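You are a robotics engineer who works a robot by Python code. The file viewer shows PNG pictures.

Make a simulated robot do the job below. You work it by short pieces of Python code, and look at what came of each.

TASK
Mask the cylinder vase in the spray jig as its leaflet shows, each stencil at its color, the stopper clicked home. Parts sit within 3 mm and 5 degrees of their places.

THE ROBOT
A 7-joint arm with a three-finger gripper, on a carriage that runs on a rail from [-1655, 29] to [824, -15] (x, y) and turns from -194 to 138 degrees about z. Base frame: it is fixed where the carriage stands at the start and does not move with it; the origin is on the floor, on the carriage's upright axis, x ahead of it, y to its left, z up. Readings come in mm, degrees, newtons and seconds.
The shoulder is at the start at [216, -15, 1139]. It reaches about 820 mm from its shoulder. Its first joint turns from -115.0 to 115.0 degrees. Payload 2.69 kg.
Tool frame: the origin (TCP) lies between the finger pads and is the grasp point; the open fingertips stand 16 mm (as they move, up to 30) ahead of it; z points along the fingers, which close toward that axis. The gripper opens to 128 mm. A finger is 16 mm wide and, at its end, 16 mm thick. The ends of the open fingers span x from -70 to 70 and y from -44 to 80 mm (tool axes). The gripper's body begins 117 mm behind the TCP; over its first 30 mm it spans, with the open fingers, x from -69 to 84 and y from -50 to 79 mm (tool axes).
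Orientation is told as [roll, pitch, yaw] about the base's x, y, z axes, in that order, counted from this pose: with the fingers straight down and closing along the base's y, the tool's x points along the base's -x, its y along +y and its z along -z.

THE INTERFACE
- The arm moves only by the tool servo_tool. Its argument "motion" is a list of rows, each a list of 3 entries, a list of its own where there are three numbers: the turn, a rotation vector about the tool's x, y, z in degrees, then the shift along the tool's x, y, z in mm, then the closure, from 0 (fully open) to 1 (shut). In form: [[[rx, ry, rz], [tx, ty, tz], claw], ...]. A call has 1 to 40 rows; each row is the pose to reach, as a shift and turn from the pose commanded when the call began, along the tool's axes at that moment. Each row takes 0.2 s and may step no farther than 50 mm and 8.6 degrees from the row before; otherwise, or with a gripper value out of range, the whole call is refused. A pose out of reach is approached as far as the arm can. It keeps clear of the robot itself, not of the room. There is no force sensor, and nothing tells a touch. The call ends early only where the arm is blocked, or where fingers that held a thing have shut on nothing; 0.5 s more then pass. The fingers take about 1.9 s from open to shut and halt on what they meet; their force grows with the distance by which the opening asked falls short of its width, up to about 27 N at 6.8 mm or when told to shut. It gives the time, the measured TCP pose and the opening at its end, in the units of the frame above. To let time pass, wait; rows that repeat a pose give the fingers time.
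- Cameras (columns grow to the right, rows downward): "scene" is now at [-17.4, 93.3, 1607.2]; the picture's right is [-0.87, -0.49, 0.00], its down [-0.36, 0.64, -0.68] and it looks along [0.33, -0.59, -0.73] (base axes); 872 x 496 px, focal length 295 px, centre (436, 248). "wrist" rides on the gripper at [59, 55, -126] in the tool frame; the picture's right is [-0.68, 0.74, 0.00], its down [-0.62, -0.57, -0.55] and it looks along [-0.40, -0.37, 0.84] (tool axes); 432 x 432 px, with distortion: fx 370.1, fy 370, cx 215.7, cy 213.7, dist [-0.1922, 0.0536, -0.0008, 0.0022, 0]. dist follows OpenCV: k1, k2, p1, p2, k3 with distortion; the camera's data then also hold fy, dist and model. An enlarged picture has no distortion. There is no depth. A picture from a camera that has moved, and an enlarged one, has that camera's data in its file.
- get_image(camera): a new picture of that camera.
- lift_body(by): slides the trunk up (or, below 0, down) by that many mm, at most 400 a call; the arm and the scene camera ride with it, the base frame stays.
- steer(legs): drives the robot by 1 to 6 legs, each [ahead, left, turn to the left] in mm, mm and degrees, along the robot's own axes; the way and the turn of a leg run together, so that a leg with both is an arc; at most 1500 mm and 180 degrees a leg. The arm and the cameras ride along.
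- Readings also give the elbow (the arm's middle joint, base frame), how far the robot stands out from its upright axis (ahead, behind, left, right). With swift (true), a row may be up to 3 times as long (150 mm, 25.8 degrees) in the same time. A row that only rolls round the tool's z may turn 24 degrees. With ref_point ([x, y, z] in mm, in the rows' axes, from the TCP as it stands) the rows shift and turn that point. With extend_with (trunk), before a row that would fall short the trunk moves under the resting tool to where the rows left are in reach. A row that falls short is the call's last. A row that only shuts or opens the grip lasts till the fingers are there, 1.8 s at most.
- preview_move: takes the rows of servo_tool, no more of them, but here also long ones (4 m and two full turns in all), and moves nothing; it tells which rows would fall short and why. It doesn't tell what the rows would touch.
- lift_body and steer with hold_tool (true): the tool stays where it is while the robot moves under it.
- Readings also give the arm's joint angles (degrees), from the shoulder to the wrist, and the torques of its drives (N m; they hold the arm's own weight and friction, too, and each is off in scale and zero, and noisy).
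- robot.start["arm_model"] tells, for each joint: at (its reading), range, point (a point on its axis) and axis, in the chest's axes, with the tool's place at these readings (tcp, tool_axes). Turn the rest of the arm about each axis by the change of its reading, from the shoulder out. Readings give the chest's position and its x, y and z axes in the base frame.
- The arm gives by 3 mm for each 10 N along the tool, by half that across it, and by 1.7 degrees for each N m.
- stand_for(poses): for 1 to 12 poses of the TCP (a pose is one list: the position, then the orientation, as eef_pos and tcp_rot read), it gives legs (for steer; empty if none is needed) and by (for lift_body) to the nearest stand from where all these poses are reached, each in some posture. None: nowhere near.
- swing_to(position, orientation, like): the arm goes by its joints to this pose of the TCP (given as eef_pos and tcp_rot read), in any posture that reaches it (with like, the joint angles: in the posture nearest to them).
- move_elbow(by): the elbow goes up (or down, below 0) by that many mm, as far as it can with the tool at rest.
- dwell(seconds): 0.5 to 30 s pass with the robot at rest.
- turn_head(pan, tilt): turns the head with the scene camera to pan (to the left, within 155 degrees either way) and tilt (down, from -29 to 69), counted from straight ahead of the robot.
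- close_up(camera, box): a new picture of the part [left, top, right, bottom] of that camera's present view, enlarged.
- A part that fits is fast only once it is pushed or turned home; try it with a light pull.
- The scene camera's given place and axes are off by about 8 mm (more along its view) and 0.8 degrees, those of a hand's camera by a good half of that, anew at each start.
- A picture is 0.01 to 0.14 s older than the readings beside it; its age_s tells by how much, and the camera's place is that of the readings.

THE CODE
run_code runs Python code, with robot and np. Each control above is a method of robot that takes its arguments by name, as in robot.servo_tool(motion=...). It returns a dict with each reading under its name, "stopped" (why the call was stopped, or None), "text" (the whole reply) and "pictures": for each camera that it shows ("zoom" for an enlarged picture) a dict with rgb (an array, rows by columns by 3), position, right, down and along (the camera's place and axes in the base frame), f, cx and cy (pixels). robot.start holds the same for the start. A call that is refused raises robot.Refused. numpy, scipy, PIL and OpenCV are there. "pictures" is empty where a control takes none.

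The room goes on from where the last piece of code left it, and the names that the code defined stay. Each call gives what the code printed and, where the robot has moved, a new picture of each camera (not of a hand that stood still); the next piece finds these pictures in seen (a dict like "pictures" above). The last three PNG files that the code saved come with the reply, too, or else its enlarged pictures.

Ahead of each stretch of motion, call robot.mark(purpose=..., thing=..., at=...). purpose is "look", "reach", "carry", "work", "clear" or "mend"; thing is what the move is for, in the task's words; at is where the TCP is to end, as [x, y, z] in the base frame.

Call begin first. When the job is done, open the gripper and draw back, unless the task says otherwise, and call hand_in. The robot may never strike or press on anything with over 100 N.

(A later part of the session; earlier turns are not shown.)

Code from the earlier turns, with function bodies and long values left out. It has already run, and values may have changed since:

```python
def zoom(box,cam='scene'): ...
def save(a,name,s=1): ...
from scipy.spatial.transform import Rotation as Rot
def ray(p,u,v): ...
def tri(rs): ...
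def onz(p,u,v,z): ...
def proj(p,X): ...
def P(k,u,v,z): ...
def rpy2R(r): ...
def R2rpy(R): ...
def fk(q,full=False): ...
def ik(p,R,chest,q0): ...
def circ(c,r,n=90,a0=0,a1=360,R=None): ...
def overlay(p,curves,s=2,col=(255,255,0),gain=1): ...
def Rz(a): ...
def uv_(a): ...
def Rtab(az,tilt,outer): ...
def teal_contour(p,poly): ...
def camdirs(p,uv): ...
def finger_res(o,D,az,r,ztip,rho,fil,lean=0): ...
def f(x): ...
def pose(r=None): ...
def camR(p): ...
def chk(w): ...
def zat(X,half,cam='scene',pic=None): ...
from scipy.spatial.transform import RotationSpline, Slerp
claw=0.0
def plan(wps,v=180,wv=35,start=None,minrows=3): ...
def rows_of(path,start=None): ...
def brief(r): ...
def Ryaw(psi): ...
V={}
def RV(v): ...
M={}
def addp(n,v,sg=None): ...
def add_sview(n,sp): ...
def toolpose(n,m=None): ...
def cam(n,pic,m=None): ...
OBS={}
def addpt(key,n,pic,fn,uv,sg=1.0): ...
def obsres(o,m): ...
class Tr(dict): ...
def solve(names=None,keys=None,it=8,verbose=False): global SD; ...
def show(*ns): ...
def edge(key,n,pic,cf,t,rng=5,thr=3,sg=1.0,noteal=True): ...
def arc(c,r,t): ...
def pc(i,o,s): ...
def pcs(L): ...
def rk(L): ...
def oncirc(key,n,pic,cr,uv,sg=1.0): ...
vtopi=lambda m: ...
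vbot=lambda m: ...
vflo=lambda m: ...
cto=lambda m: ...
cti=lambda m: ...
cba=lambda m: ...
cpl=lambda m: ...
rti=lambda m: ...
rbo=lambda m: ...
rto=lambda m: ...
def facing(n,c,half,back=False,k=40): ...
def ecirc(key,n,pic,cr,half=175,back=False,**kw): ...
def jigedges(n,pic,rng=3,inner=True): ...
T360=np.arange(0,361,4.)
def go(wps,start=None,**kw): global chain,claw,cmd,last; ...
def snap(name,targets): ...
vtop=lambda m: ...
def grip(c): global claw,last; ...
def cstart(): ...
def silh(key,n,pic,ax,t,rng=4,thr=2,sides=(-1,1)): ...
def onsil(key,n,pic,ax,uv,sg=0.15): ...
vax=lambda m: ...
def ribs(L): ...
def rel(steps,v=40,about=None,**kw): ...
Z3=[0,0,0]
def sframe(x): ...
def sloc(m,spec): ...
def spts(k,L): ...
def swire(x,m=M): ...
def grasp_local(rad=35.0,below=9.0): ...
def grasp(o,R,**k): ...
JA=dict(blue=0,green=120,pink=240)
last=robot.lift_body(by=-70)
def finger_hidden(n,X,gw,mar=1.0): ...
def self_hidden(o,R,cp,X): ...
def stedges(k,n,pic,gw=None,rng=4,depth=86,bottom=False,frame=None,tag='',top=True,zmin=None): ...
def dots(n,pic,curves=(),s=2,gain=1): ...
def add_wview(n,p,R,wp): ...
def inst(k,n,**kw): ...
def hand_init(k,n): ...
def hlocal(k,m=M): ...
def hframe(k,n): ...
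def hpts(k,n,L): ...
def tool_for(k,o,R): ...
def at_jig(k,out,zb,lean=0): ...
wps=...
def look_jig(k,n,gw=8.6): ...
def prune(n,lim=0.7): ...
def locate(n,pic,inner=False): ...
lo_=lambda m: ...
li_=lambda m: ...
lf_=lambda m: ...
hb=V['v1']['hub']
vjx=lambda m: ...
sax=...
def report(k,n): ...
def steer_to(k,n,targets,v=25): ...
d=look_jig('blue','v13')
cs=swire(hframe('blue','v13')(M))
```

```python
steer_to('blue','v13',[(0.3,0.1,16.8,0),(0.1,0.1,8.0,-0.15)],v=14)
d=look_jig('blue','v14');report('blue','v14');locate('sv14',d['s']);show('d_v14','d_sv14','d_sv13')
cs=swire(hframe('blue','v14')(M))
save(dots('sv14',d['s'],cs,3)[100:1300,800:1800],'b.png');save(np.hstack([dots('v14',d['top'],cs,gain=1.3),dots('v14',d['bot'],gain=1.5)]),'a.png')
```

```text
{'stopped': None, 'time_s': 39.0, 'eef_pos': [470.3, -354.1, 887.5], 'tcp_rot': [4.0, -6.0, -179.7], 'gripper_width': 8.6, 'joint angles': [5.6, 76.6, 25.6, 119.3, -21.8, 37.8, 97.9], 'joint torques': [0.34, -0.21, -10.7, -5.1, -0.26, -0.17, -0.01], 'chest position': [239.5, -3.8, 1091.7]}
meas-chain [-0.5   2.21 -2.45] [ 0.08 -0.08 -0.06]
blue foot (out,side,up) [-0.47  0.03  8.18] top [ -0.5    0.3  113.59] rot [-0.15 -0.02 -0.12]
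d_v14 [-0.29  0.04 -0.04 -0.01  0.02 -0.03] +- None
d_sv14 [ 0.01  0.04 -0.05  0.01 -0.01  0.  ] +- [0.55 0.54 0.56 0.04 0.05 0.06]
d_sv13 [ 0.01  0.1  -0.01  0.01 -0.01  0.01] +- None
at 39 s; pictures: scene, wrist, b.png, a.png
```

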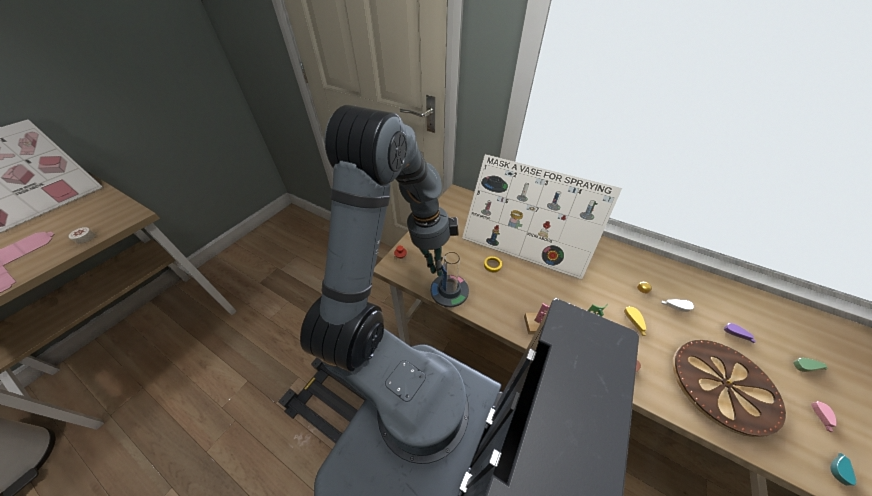

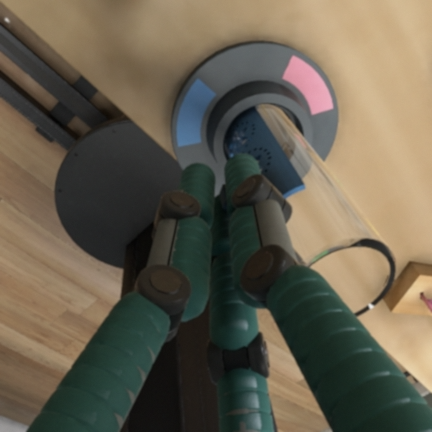

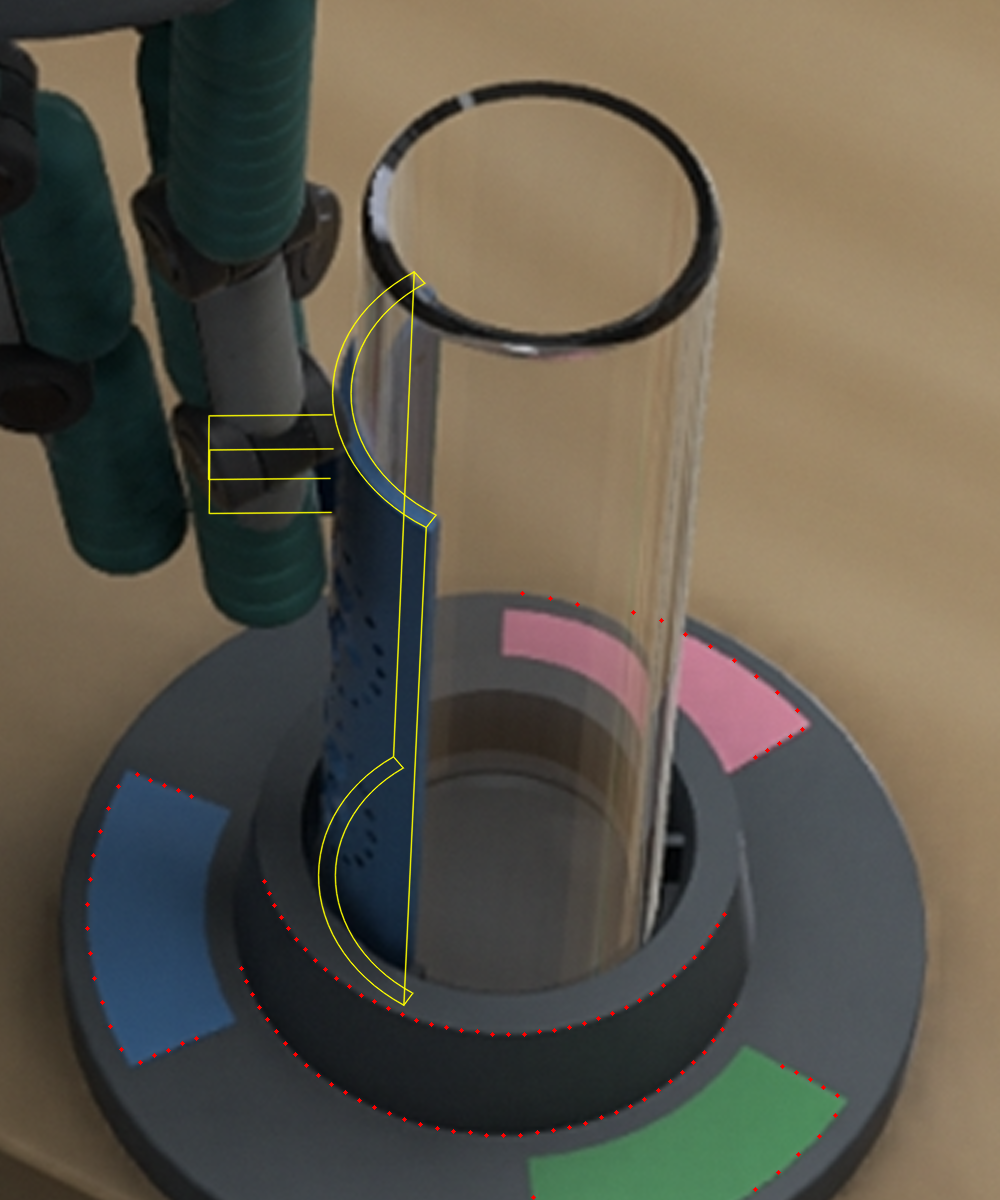

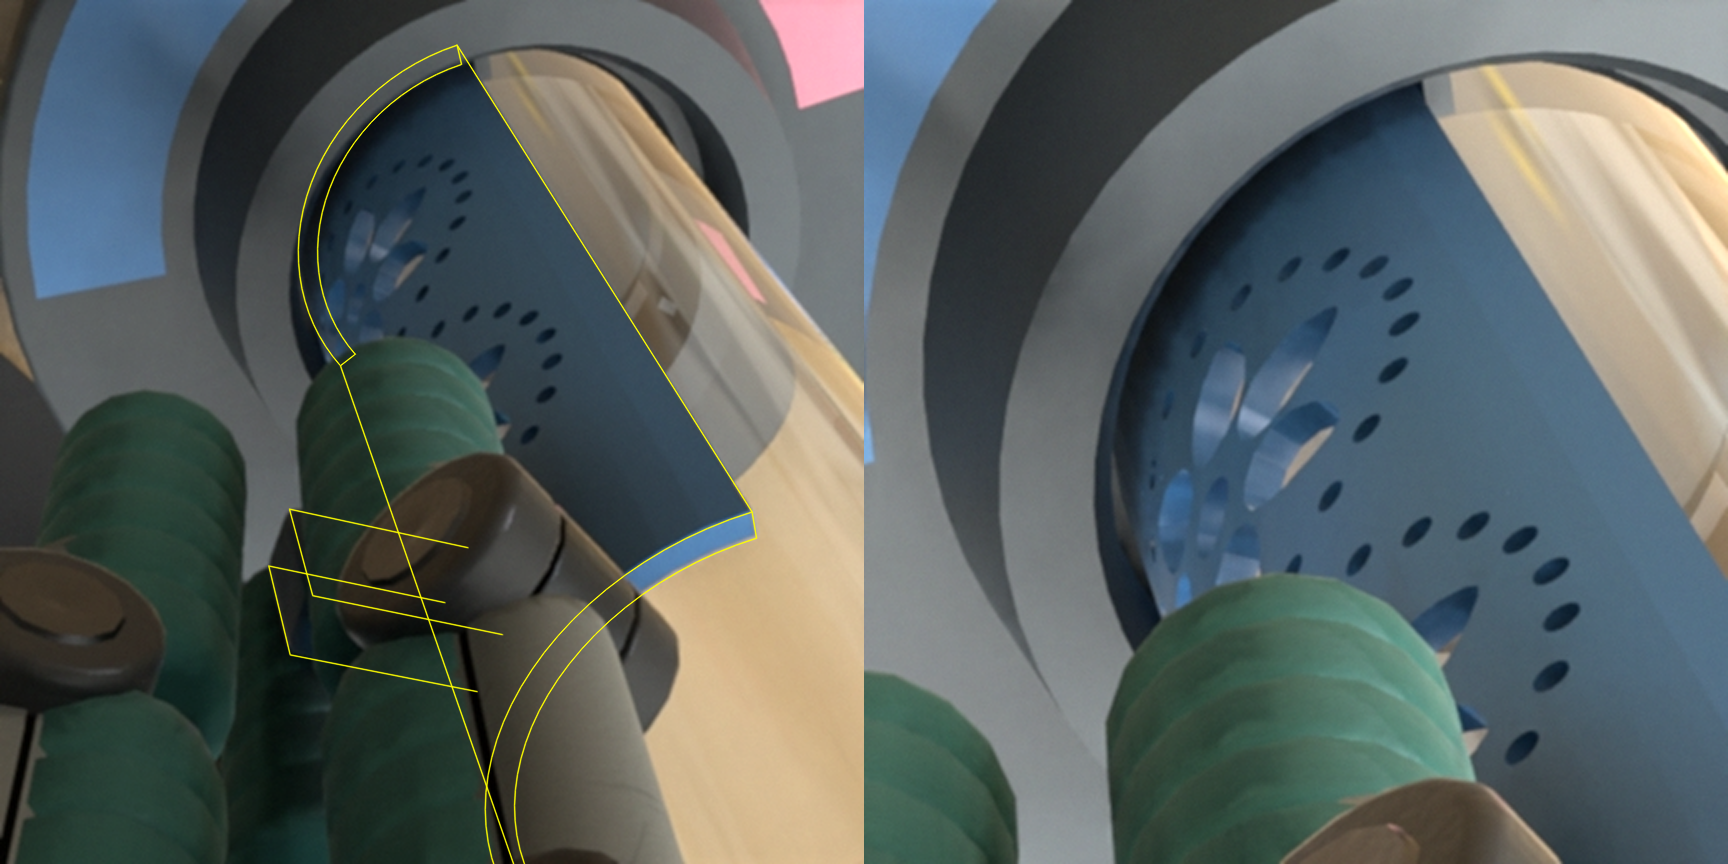

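```python
rel([([0,0,-0.7],Z3,claw)],v=10,minrows=1)
p,R=cstart();u=uv_(M['jig'][3])
robot.mark(purpose='clear',thing='blue stencil',at=(p+16*u+[0,0,80]).tolist())
grip(0.84)
rel([(9*u+[0,0,22],Z3,0.84),(16*u+[0,0,80],Z3,0.80)],v=90)
def look_after(n):
    J_=M['jig'][:3]
    d=snap(n,dict(jig=(J_+[0,0,8],75),top=(J_+[0,0,100],62)))
    sp=robot.get_image(camera='scene')['pictures']['scene'];add_sview('s'+n,sp);d['sp']=sp
    d['s']=zat(J_+[0,0,62],33,pic=cam('s'+n,sp));locate(n,d['jig']);locate('s'+n,d['s']);return d
def nominal(k): return swire(np.r_[M['jig'][:3]+[0,0,8.1+M['sten'][3]],0,0,M['jig'][3]+JA[k]])
d=look_after('v15');cs=nominal('blue')
save(dots('sv15',d['s'],cs,3)[100:1300,800:1800],'b.png');save(np.hstack([dots('v15',d['top'],cs,gain=1.3),dots('v15',d['jig'],gain=1.3)]),'a.png')
```

```text
{'stopped': None, 'time_s': 39.7, 'eef_pos': [470.2, -353.9, 887.4], 'tcp_rot': [4.0, -6.0, -179.7], 'gripper_width': 8.6, 'joint angles': [5.6, 76.6, 25.6, 119.4, -21.9, 37.7, 98.0], 'joint torques': [-0.02, -0.06, -9.65, -4.95, -0.22, -0.26, 0.09], 'chest position': [239.4, -3.6, 1091.8]}
meas-chain [-0.59  2.41 -1.85] [ 0.08 -0.08 -0.06]
{'stopped': None, 'time_s': 40.5, 'eef_pos': [470.2, -353.9, 887.4], 'tcp_rot': [4.0, -6.1, -179.7], 'gripper_width': 20.3, 'joint angles': [5.6, 76.6, 25.6, 119.4, -21.9, 37.7, 98.0], 'joint torques': [0.46, 0.0, -10.17, -5.01, -0.14, -0.25, 0.0], 'chest position': [239.4, -3.7, 1091.7]}
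{'stopped': None, 'time_s': 42.3, 'eef_pos': [484.3, -346.3, 965.6], 'tcp_rot': [4.1, -6.0, -179.8], 'gripper_width': 23.7, 'joint angles': [7.3, 71.8, 13.9, 114.5, -24.1, 57.3, 91.0], 'joint torques': [0.65, -0.27, -8.82, -6.43, -0.25, -0.2, 0.0], 'chest position': [239.4, -3.7, 1091.7]}
meas-chain [-0.53  1.82 -3.6 ] [-0.02 -0.08 -0.15]
at 42 s; pictures: scene, wrist, b.png, a.png
```

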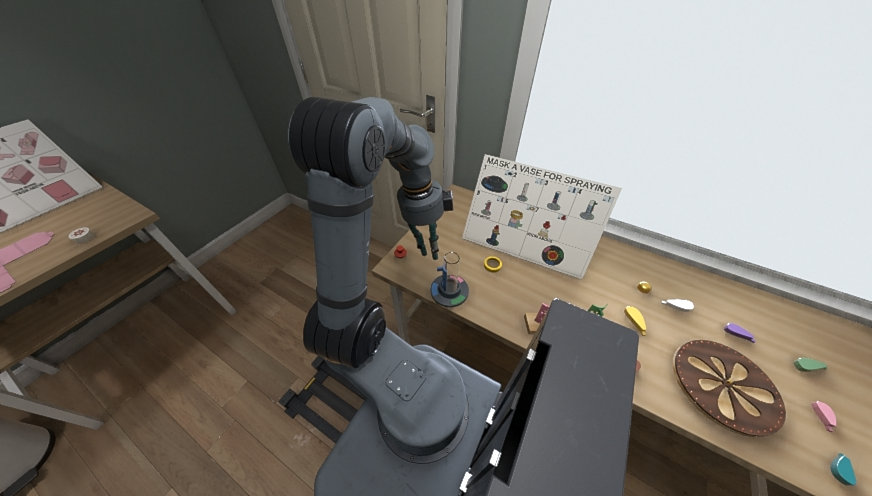

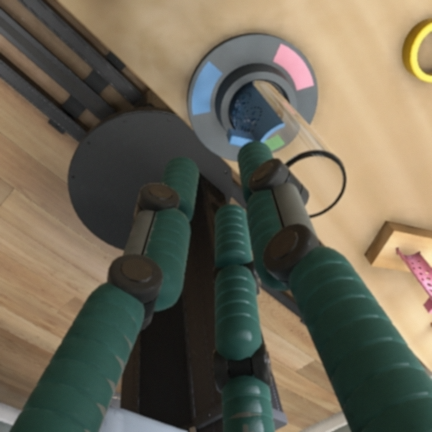

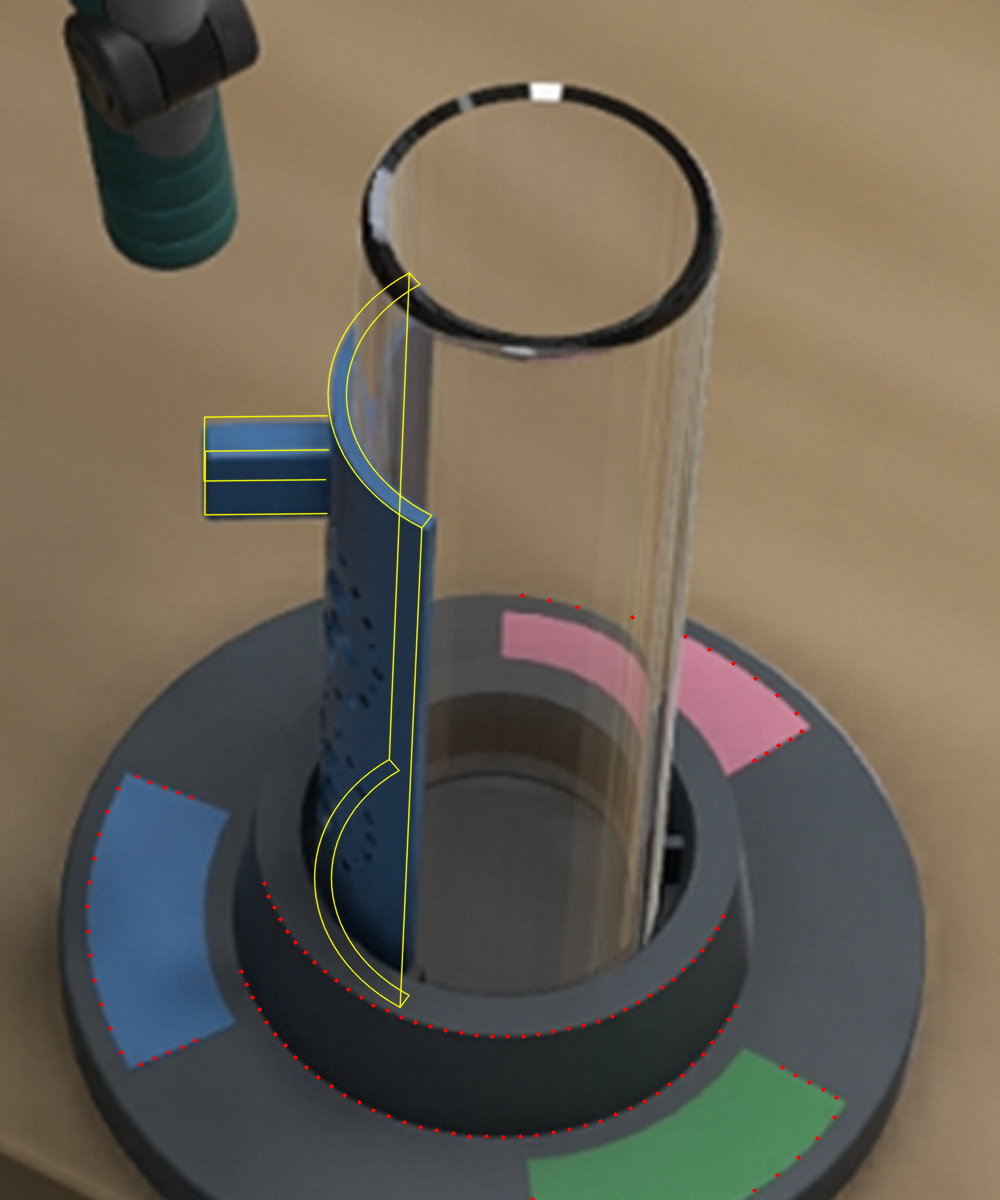

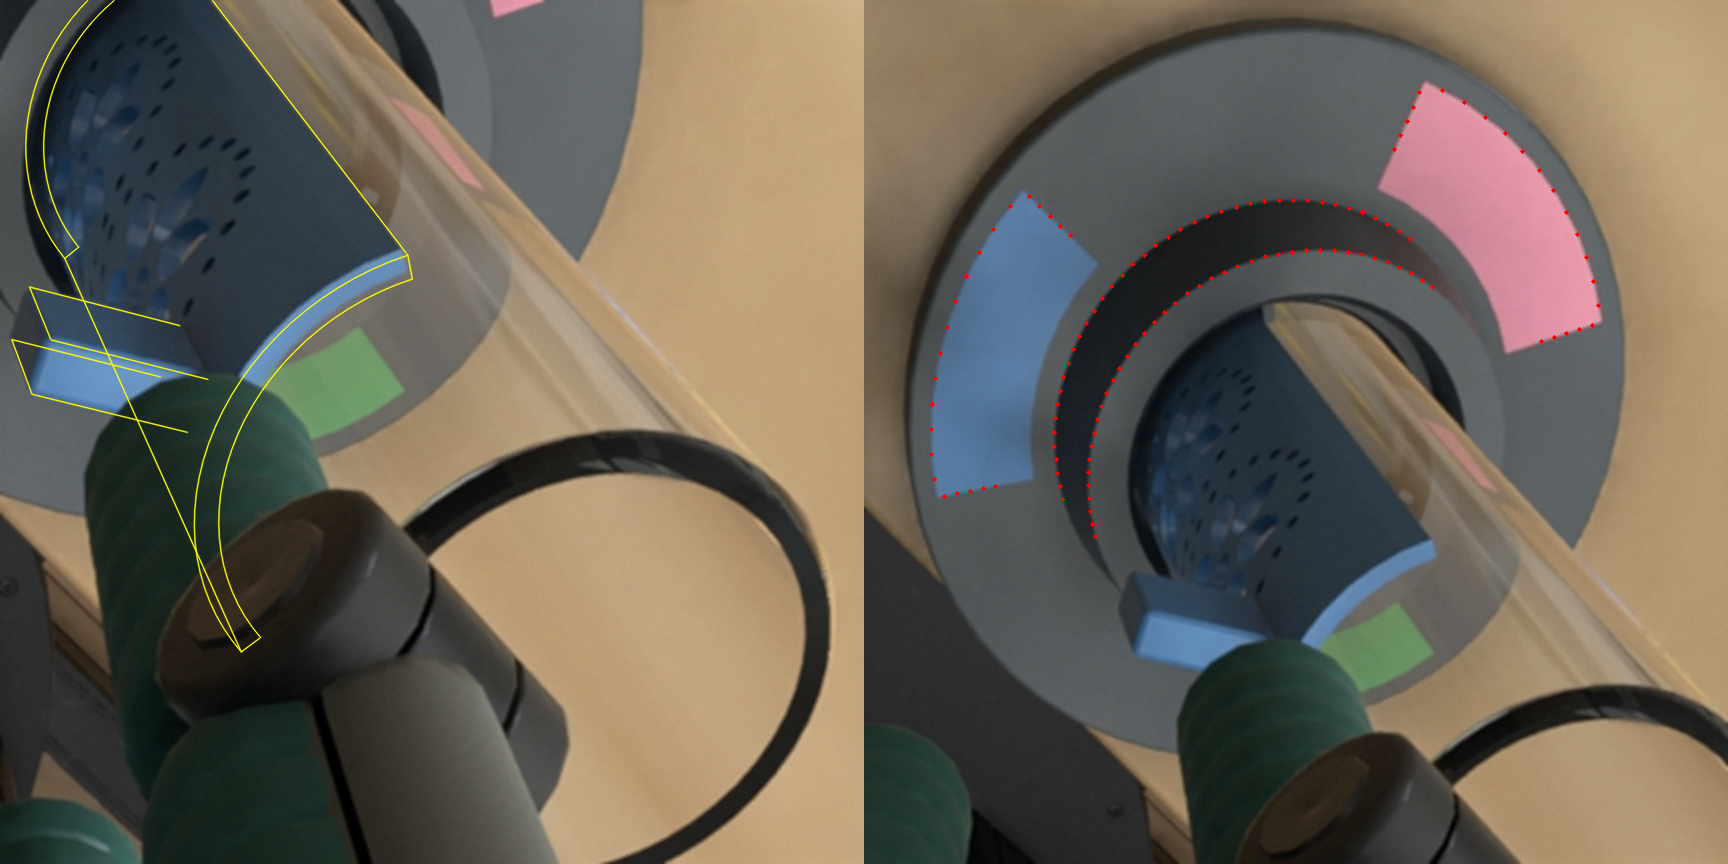

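```python
GK=dict(rad=34.9,below=9.3)
pg,Rg=grasp(*sframe(M['green']),**GK)
robot.mark(purpose='reach',thing='green stencil',at=pg.tolist())
p,R=cstart();sl=Slerp([0,1],Rot.from_matrix([R,Rg]))
go([([420,-360,978],sl(0.17).as_matrix(),0.79),([90,-425,965],sl(0.93).as_matrix(),0.79),(pg-52*Rg[:,2],Rg,0.79,110)],start=cstart(),v=190)
d=snap('v16',dict(top=([34,-455,845],66),pink=([150,-397,850],60)))
gw=last['gripper_width']
for rng in (9,5,3):
    stedges('green','v16',d['top'],gw,rng);solve(['d_v16','green'])
show('green','d_v16')
save(np.hstack([dots('v16',d['top'],swire(M['green'])),dots('v16',d['pink'],swire(M['pink']))]),'a.png')
```

```text
{'stopped': None, 'time_s': 46.4, 'eef_pos': [19.8, -433.1, 923.0], 'tcp_rot': [5.3, -8.5, -90.1], 'gripper_width': 26.2, 'joint angles': [74.7, 71.1, 38.1, 84.7, -6.5, 67.3, -80.9], 'joint torques': [0.13, 0.11, -13.02, -6.1, 0.34, -0.04, 0.07], 'chest position': [239.5, -3.6, 1091.7]}
meas-chain [-0.87  3.33 -3.93] [-0.07 -0.   -0.4 ]
green [  46.98 -478.69  869.71   -1.51   -1.32  120.76] +- [0.06 0.1  0.14 0.15 0.07 0.12]
d_v16 [-0.98 -0.93  0.54 -0.04 -0.06 -0.05] +- [0.12 0.22 0.34 0.09 0.07 0.09]
at 46 s; pictures: scene, wrist, a.png
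```

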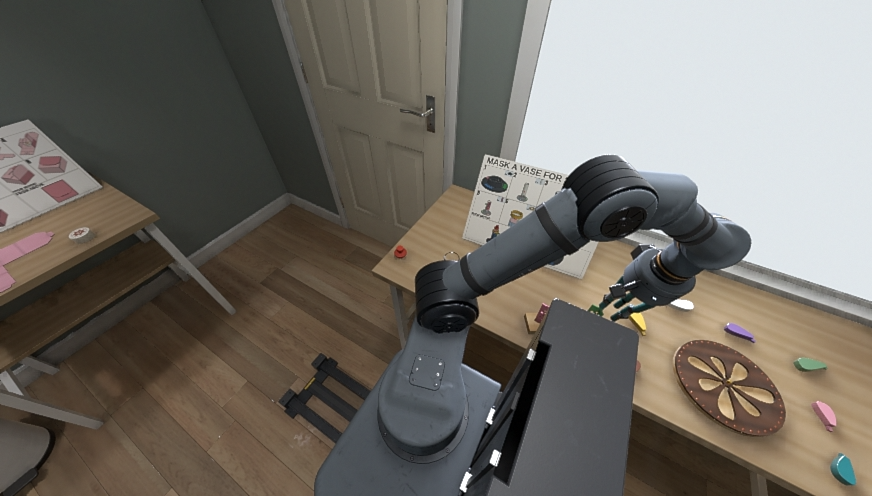

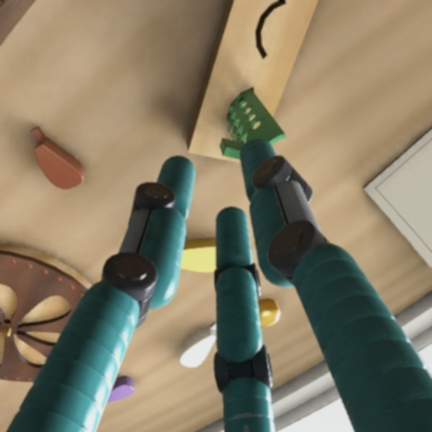

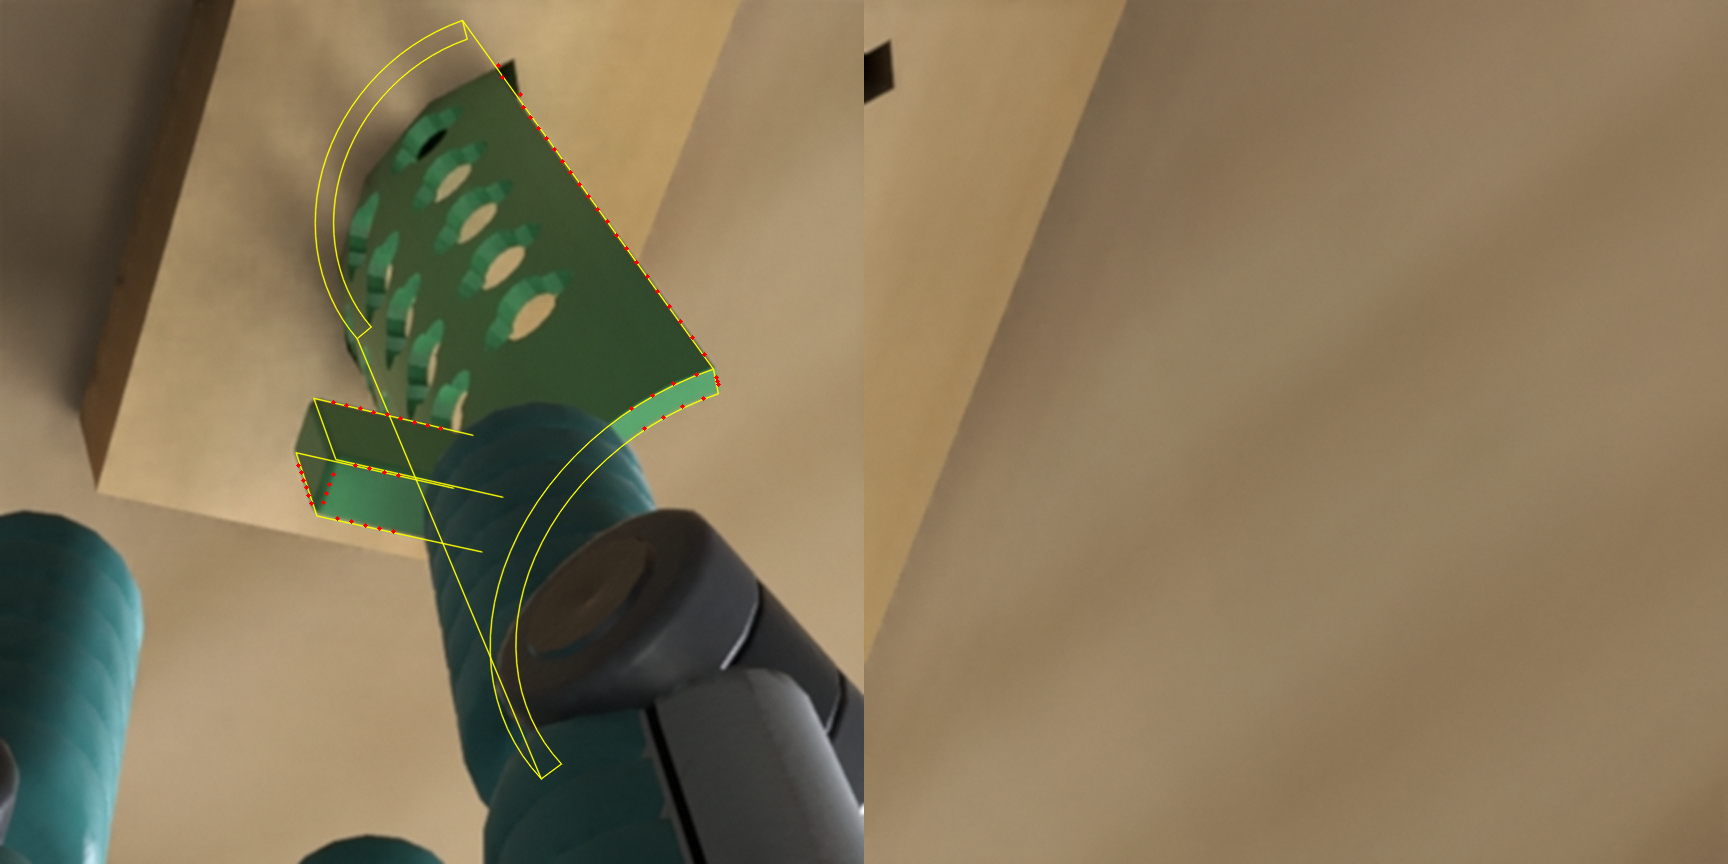

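```python
solve();o,Rb=sframe(M['green']);pg,Rg=grasp(o,Rb,**GK)
go([(pg+Rb@[0,0.4,0.3],Rg,0.83)],start=toolpose('v16'),v=60)
d=snap('v17',dict(top=([34,-455,845],85)));gw=last['gripper_width']
for rng in (8,3):
    stedges('green','v17',d['top'],gw,rng);solve(['d_v17'])
e=inst('green','v17',**GK);show('d_v17');ims=[dots('v17',d['top'],swire(M['green']))]
if np.linalg.norm(e[:2])<1.1 and abs(e[2])<1.5:
    grip(0.975);d=snap('v18',dict(top=([34,-455,845],85)));ims.append(dots('v17',d['top'],swire(M['green'])))
save(np.hstack(ims),'a.png')
```

```text
{'stopped': None, 'time_s': 48.2, 'eef_pos': [26.3, -441.7, 871.4], 'tcp_rot': [5.3, -8.3, -89.6], 'gripper_width': 22.4, 'joint angles': [72.0, 72.7, 44.6, 85.8, -2.6, 58.5, -79.5], 'joint torques': [0.09, 0.12, -14.21, -6.12, 0.23, 0.0, 0.05], 'chest position': [239.4, -3.8, 1091.7]}
meas-chain [ 0.31  1.95 -3.85] [ 0.   -0.03 -0.31]
grip error (radial,side,up) [-0.87 -0.65 -0.11] rot [-0.05 -0.03  0.17]
d_v17 [-0.36 -0.14  0.41 -0.01 -0.04  0.  ] +- [0.1  0.21 0.32 0.09 0.08 0.09]
{'stopped': None, 'time_s': 49.3, 'eef_pos': [25.3, -440.2, 872.4], 'tcp_rot': [5.4, -8.4, -89.6], 'gripper_width': 8.6, 'joint angles': [72.0, 72.8, 44.6, 85.9, -2.5, 58.4, -79.7], 'joint torques': [0.47, -0.08, -14.16, -5.62, 0.12, 0.03, -0.01], 'chest position': [239.5, -3.7, 1091.7]}
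at 49 s; pictures: scene, wrist, a.png
```

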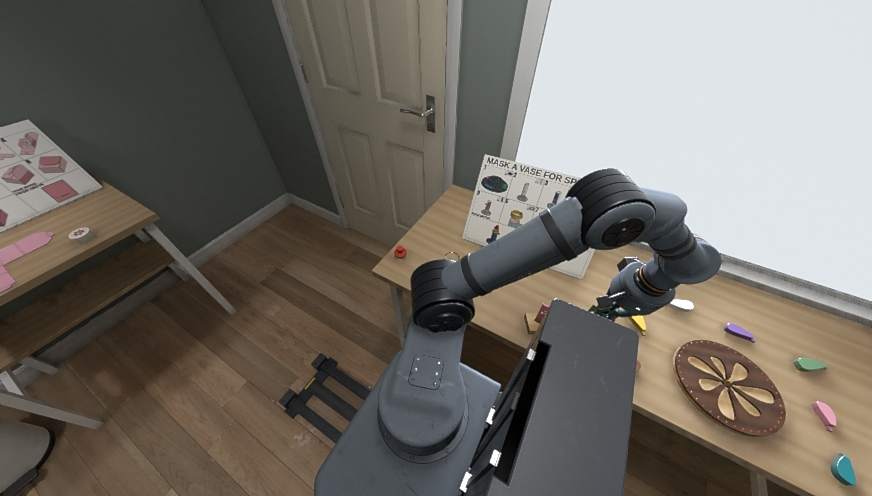

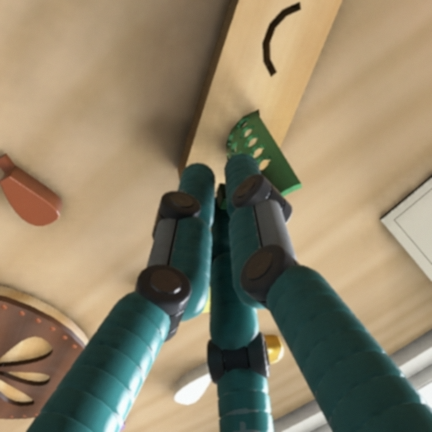

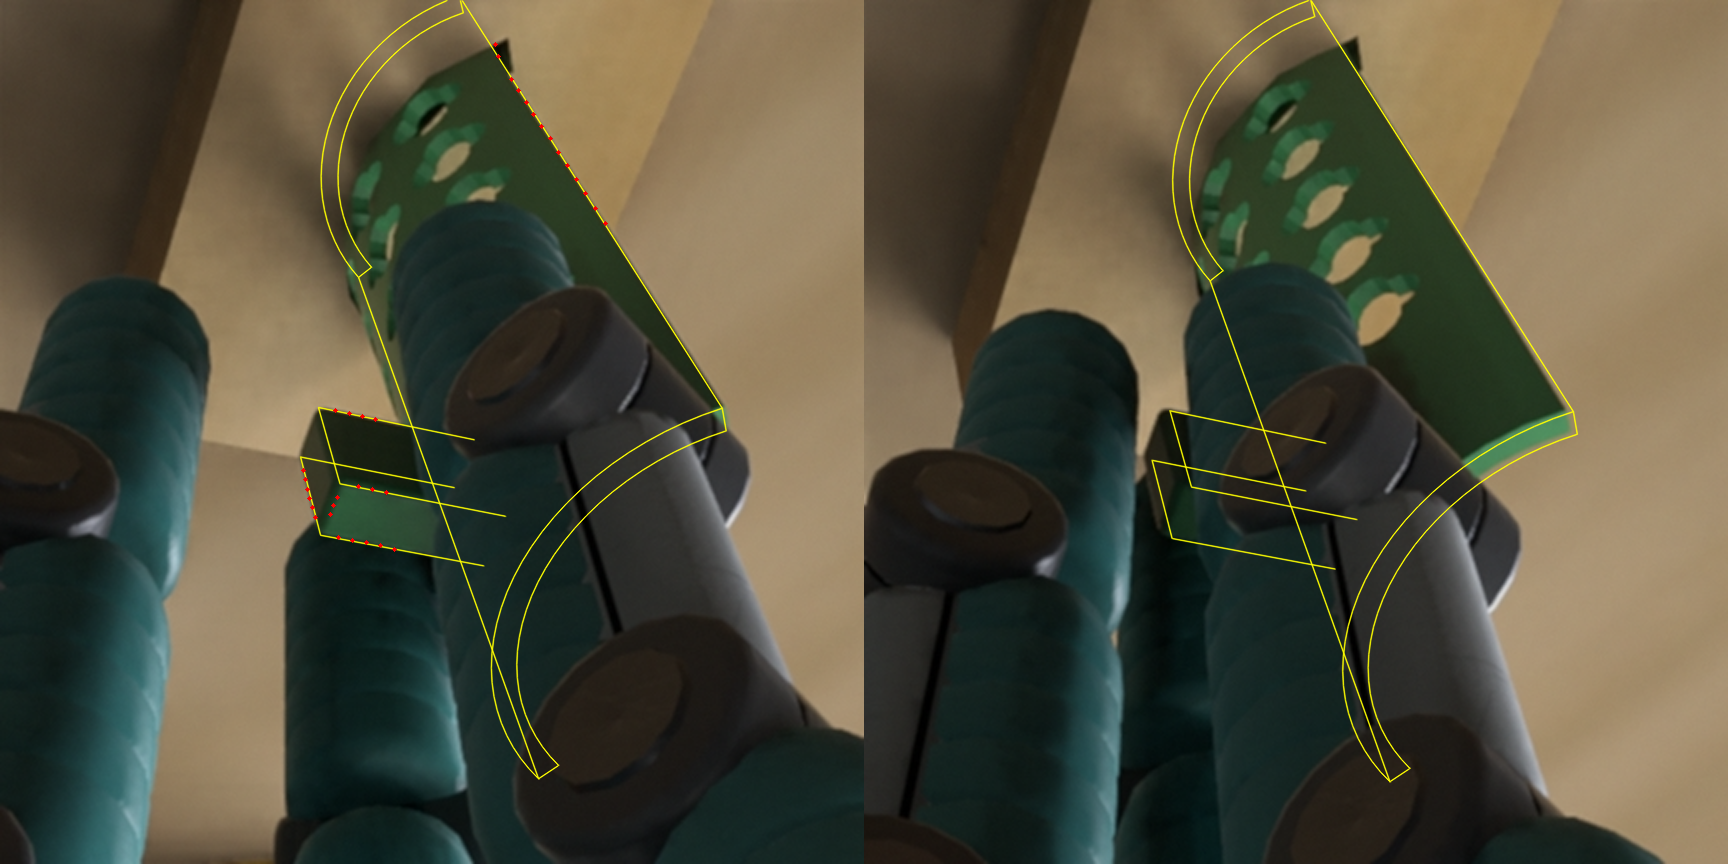

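```python
hand_init('green','v17');M['h_green'][:3]=[0.6,-0.3,0]
robot.mark(purpose='carry',thing='green stencil',at=at_jig('green',0,780.2)[0].tolist())
p,R=cstart();zb=Rb[:,2]
go([(p+24*zb,R,claw,45),(p+50*zb,R,claw,100),(p+50*zb+[14,8,70],Rz(3)@R,claw,130)],start=(p,R))
o,Rh=toolpose('v17')
d=snap('v19',{});o,Rh=hframe('green','v19')(M);d['top']=zat(o+Rh@[24,-2,-40],75,'wrist',cam('v19',d['w']))
for rng in (7,4,2.5):
    stedges('green','v19',d['top'],8.6,rng,depth=98,bottom=True,frame=hframe('green','v19'),tag='h');solve(['h_green'])
show('h_green')
save(dots('v19',d['top'],swire(hframe('green','v19')(M)),gain=1.3),'a.png')
```

```text
{'stopped': None, 'time_s': 51.5, 'eef_pos': [38.6, -430.3, 992.2], 'tcp_rot': [5.4, -8.3, -86.6], 'gripper_width': 8.6, 'joint angles': [77.3, 67.0, 29.2, 83.2, -12.3, 80.5, -84.9], 'joint torques': [0.99, -0.81, -12.06, -6.9, 0.26, 0.17, 0.0], 'chest position': [239.4, -3.6, 1091.7]}
meas-chain [-0.33  3.88 -3.  ] [ 0.01 -0.13 -0.29]
h_green [ 1.47 -0.7   0.18  0.35  1.31  0.04] +- [0.17 0.19 0.52 0.15 0.06 0.42]
at 52 s; pictures: scene, wrist, a.png
```

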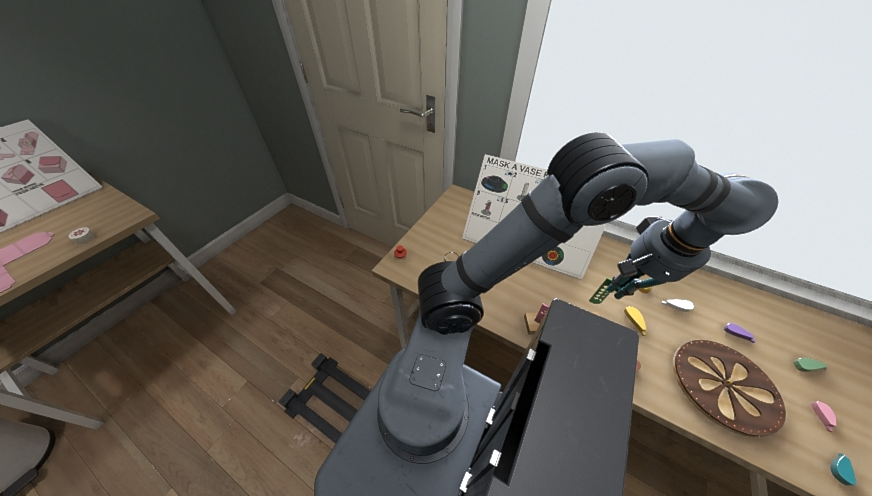

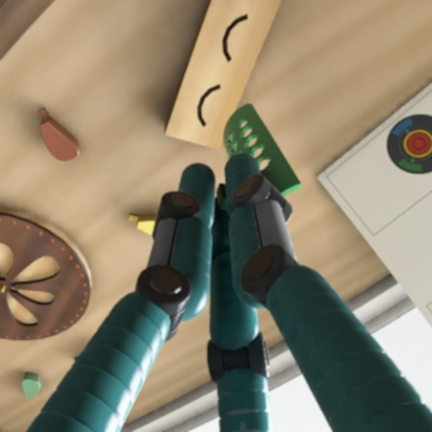

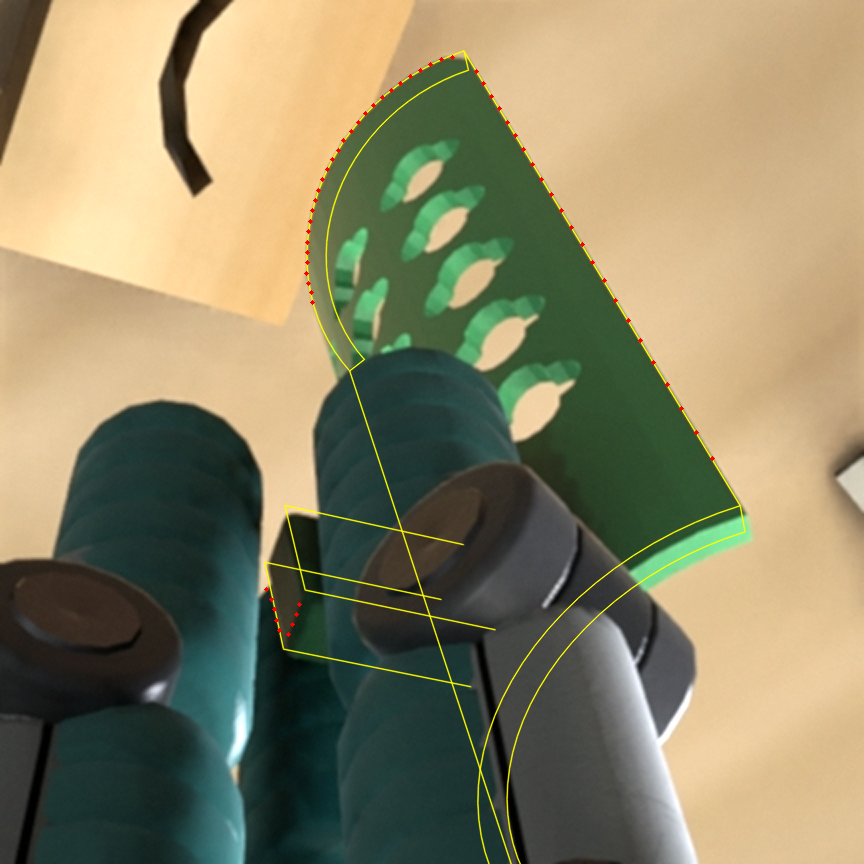

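```python
for k in [k for k in OBS if k.startswith('greenh')]: OBS.pop(k)
addpt('greenh_v19','v19',d['top'],hpts('green','v19',[('o',-1),('i',-1),('t',1,-1,1)]),np.array([(746,514),(752,540),(289,511)])/2,.6)
solve(['h_green'])
for rng in (5,2.5):
    stedges('green','v19',d['top'],8.6,rng,depth=98,bottom=True,frame=hframe('green','v19'),tag='h');solve(['h_green'])
show('h_green')
wps=[tool_for('green',np.array([220,-430,990.]),Rz(137))+(claw,),at_jig('green',60,845)+(claw,),at_jig('green',18,812)+(claw,110),at_jig('green',5,801)+(claw,45)]
path=plan(wps,start=cstart(),v=170);t_=robot.preview_move(motion=rows_of(path,cstart()))['text'];print(t_)
assert 'every row' in t_
go(wps,start=cstart(),v=170)
d=look_jig('green','v20');show('d_v20');locate('sv20',d['s']);report('green','v20')
cs=swire(hframe('green','v20')(M))
save(np.hstack([dots('v20',d[k],cs,gain=1.3) for k in('jig','top')]),'a.png');save(dots('sv20',d['s'],cs,3)[100:1300,800:1800],'b.png')
```

```text
h_green [ 1.63 -0.87  1.26  0.22  1.2  -0.4 ] +- [0.13 0.14 0.33 0.08 0.06 0.23]
every row is in reach
{'stopped': None, 'time_s': 55.2, 'eef_pos': [393.4, -351.6, 908.7], 'tcp_rot': [3.4, -5.6, -59.3], 'gripper_width': 8.6, 'joint angles': [29.5, 76.1, 14.6, 131.2, 1.8, 38.7, -66.1], 'joint torques': [0.23, -0.05, -8.5, -4.76, 0.2, -0.07, 0.0], 'chest position': [239.5, -3.6, 1091.7]}
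meas-chain [-0.7   3.05 -3.06] [-0.    0.19 -0.2 ]
d_v20 [-0.83 -0.69  0.27 -0.04  0.05  0.  ] +- [0.2  0.21 0.32 0.08 0.08 0.07]
green foot (out,side,up) [ 6.99 -0.02 29.2 ] top [  6.55  -0.41 134.56] rot [ 0.21 -0.24  0.09]
at 55 s; pictures: scene, wrist, a.png, b.png
```

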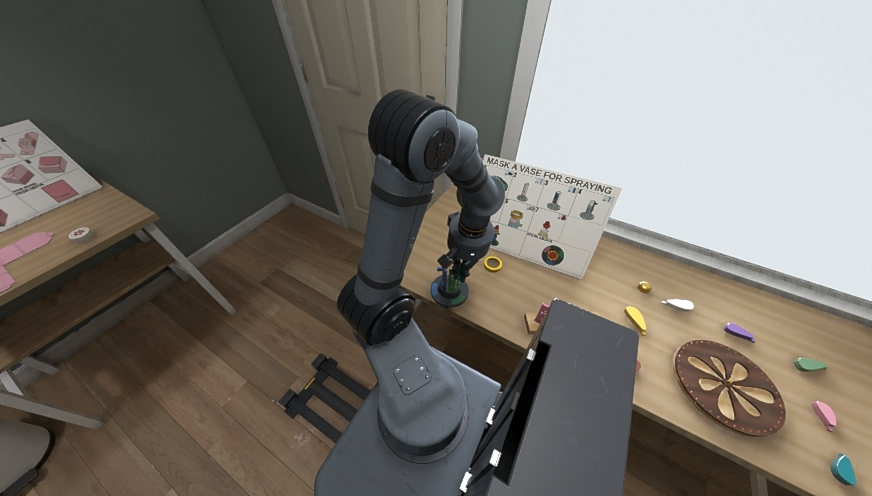

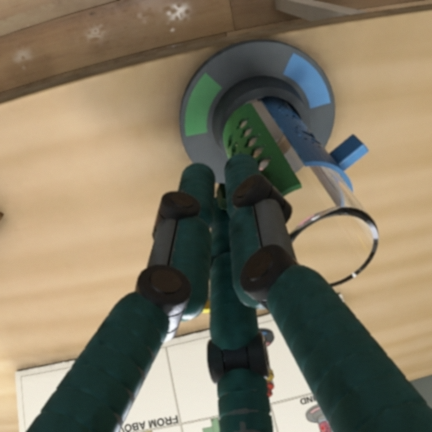

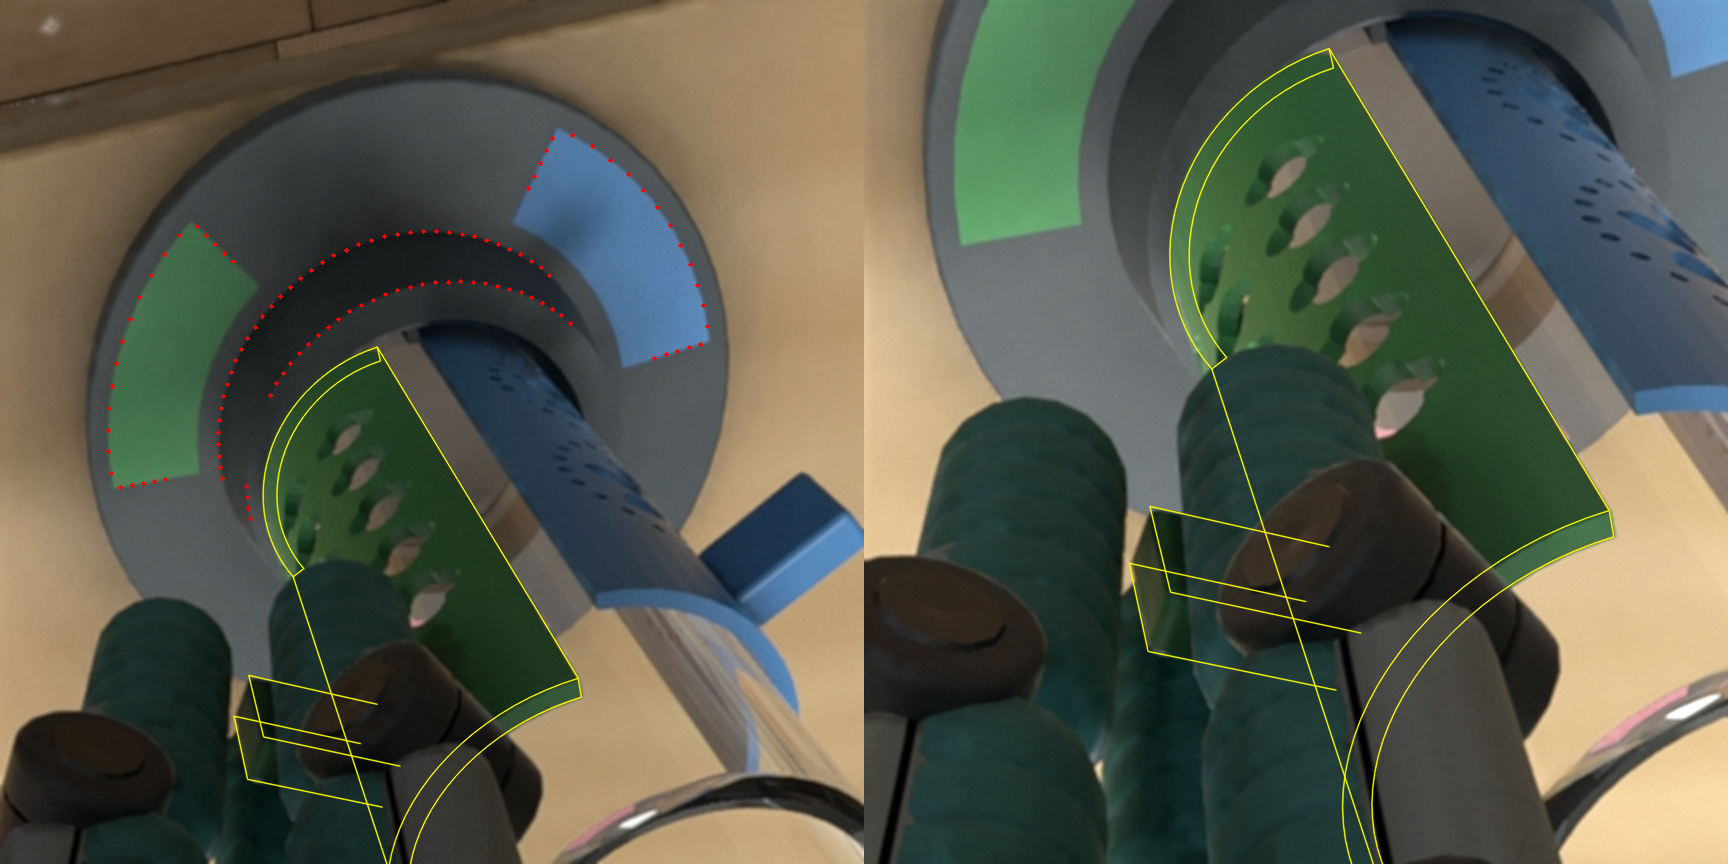

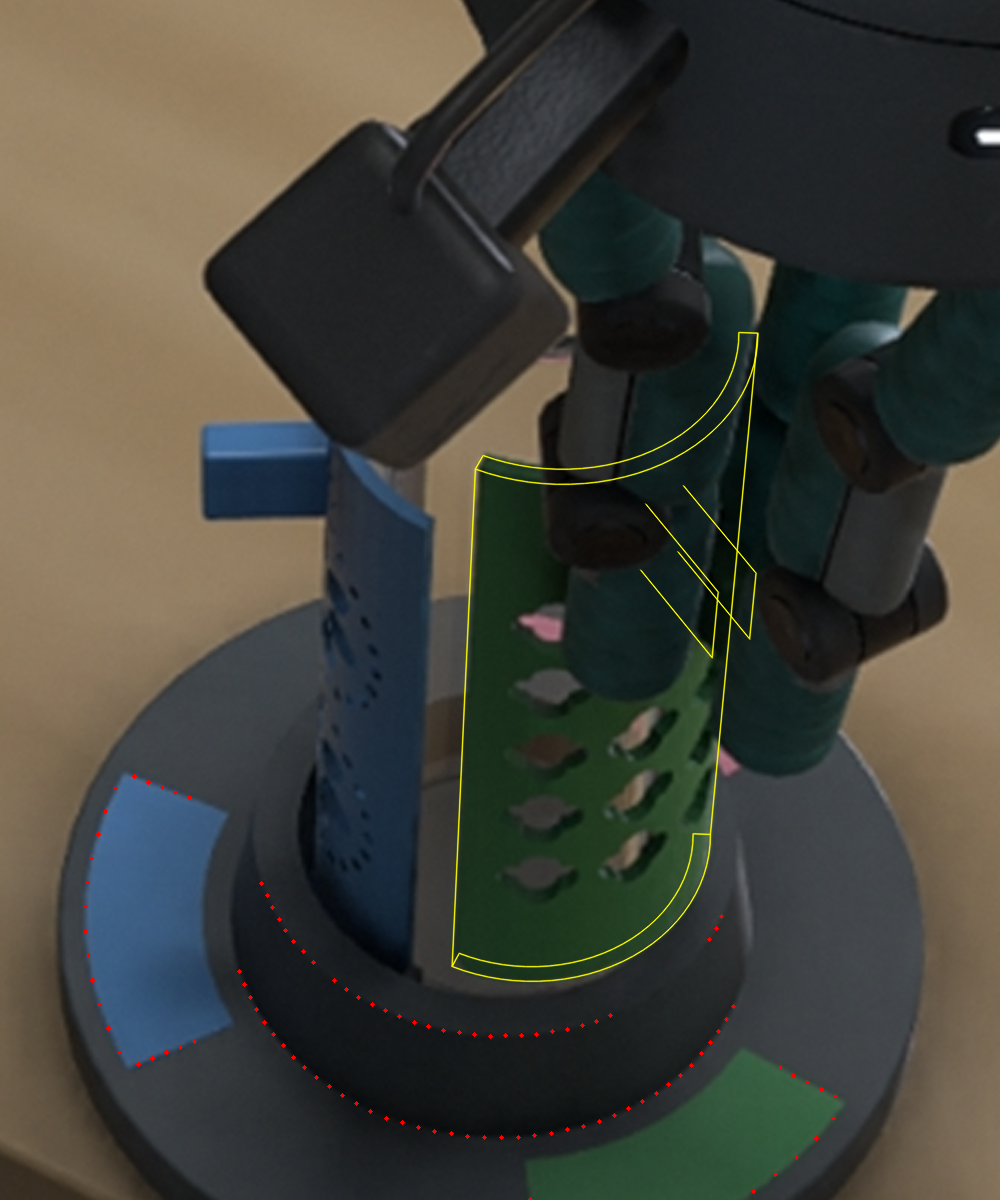

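```python
steer_to('green','v20',[(1.3,0.1,24,0),(0.9,0.1,19.3,0)])
d=look_jig('green','v21');report('green','v21');locate('sv21',d['s'])
cs=swire(hframe('green','v21')(M))
save(dots('sv21',d['s'],cs,3)[100:1300,800:1800],'b.png');save(np.hstack([dots('v21',d['top'],cs,gain=1.3),dots('v21',d['bot'],gain=1.5)]),'a.png')
```

```text
{'stopped': None, 'time_s': 56.6, 'eef_pos': [397.4, -356.7, 899.0], 'tcp_rot': [4.1, -5.6, -59.4], 'gripper_width': 8.6, 'joint angles': [29.2, 75.8, 17.1, 131.0, 3.7, 36.5, -66.2], 'joint torques': [0.33, 0.13, -8.57, -4.66, 0.17, -0.09, 0.01], 'chest position': [239.5, -3.7, 1091.7]}
meas-chain [-1.37  1.15 -2.78] [ 0.29 -0.09 -0.14]
green foot (out,side,up) [ 0.86 -0.15 18.73] top [  0.94   0.56 124.09] rot [-0.39  0.05  0.09]
at 57 s; pictures: scene, wrist, b.png, a.png
```

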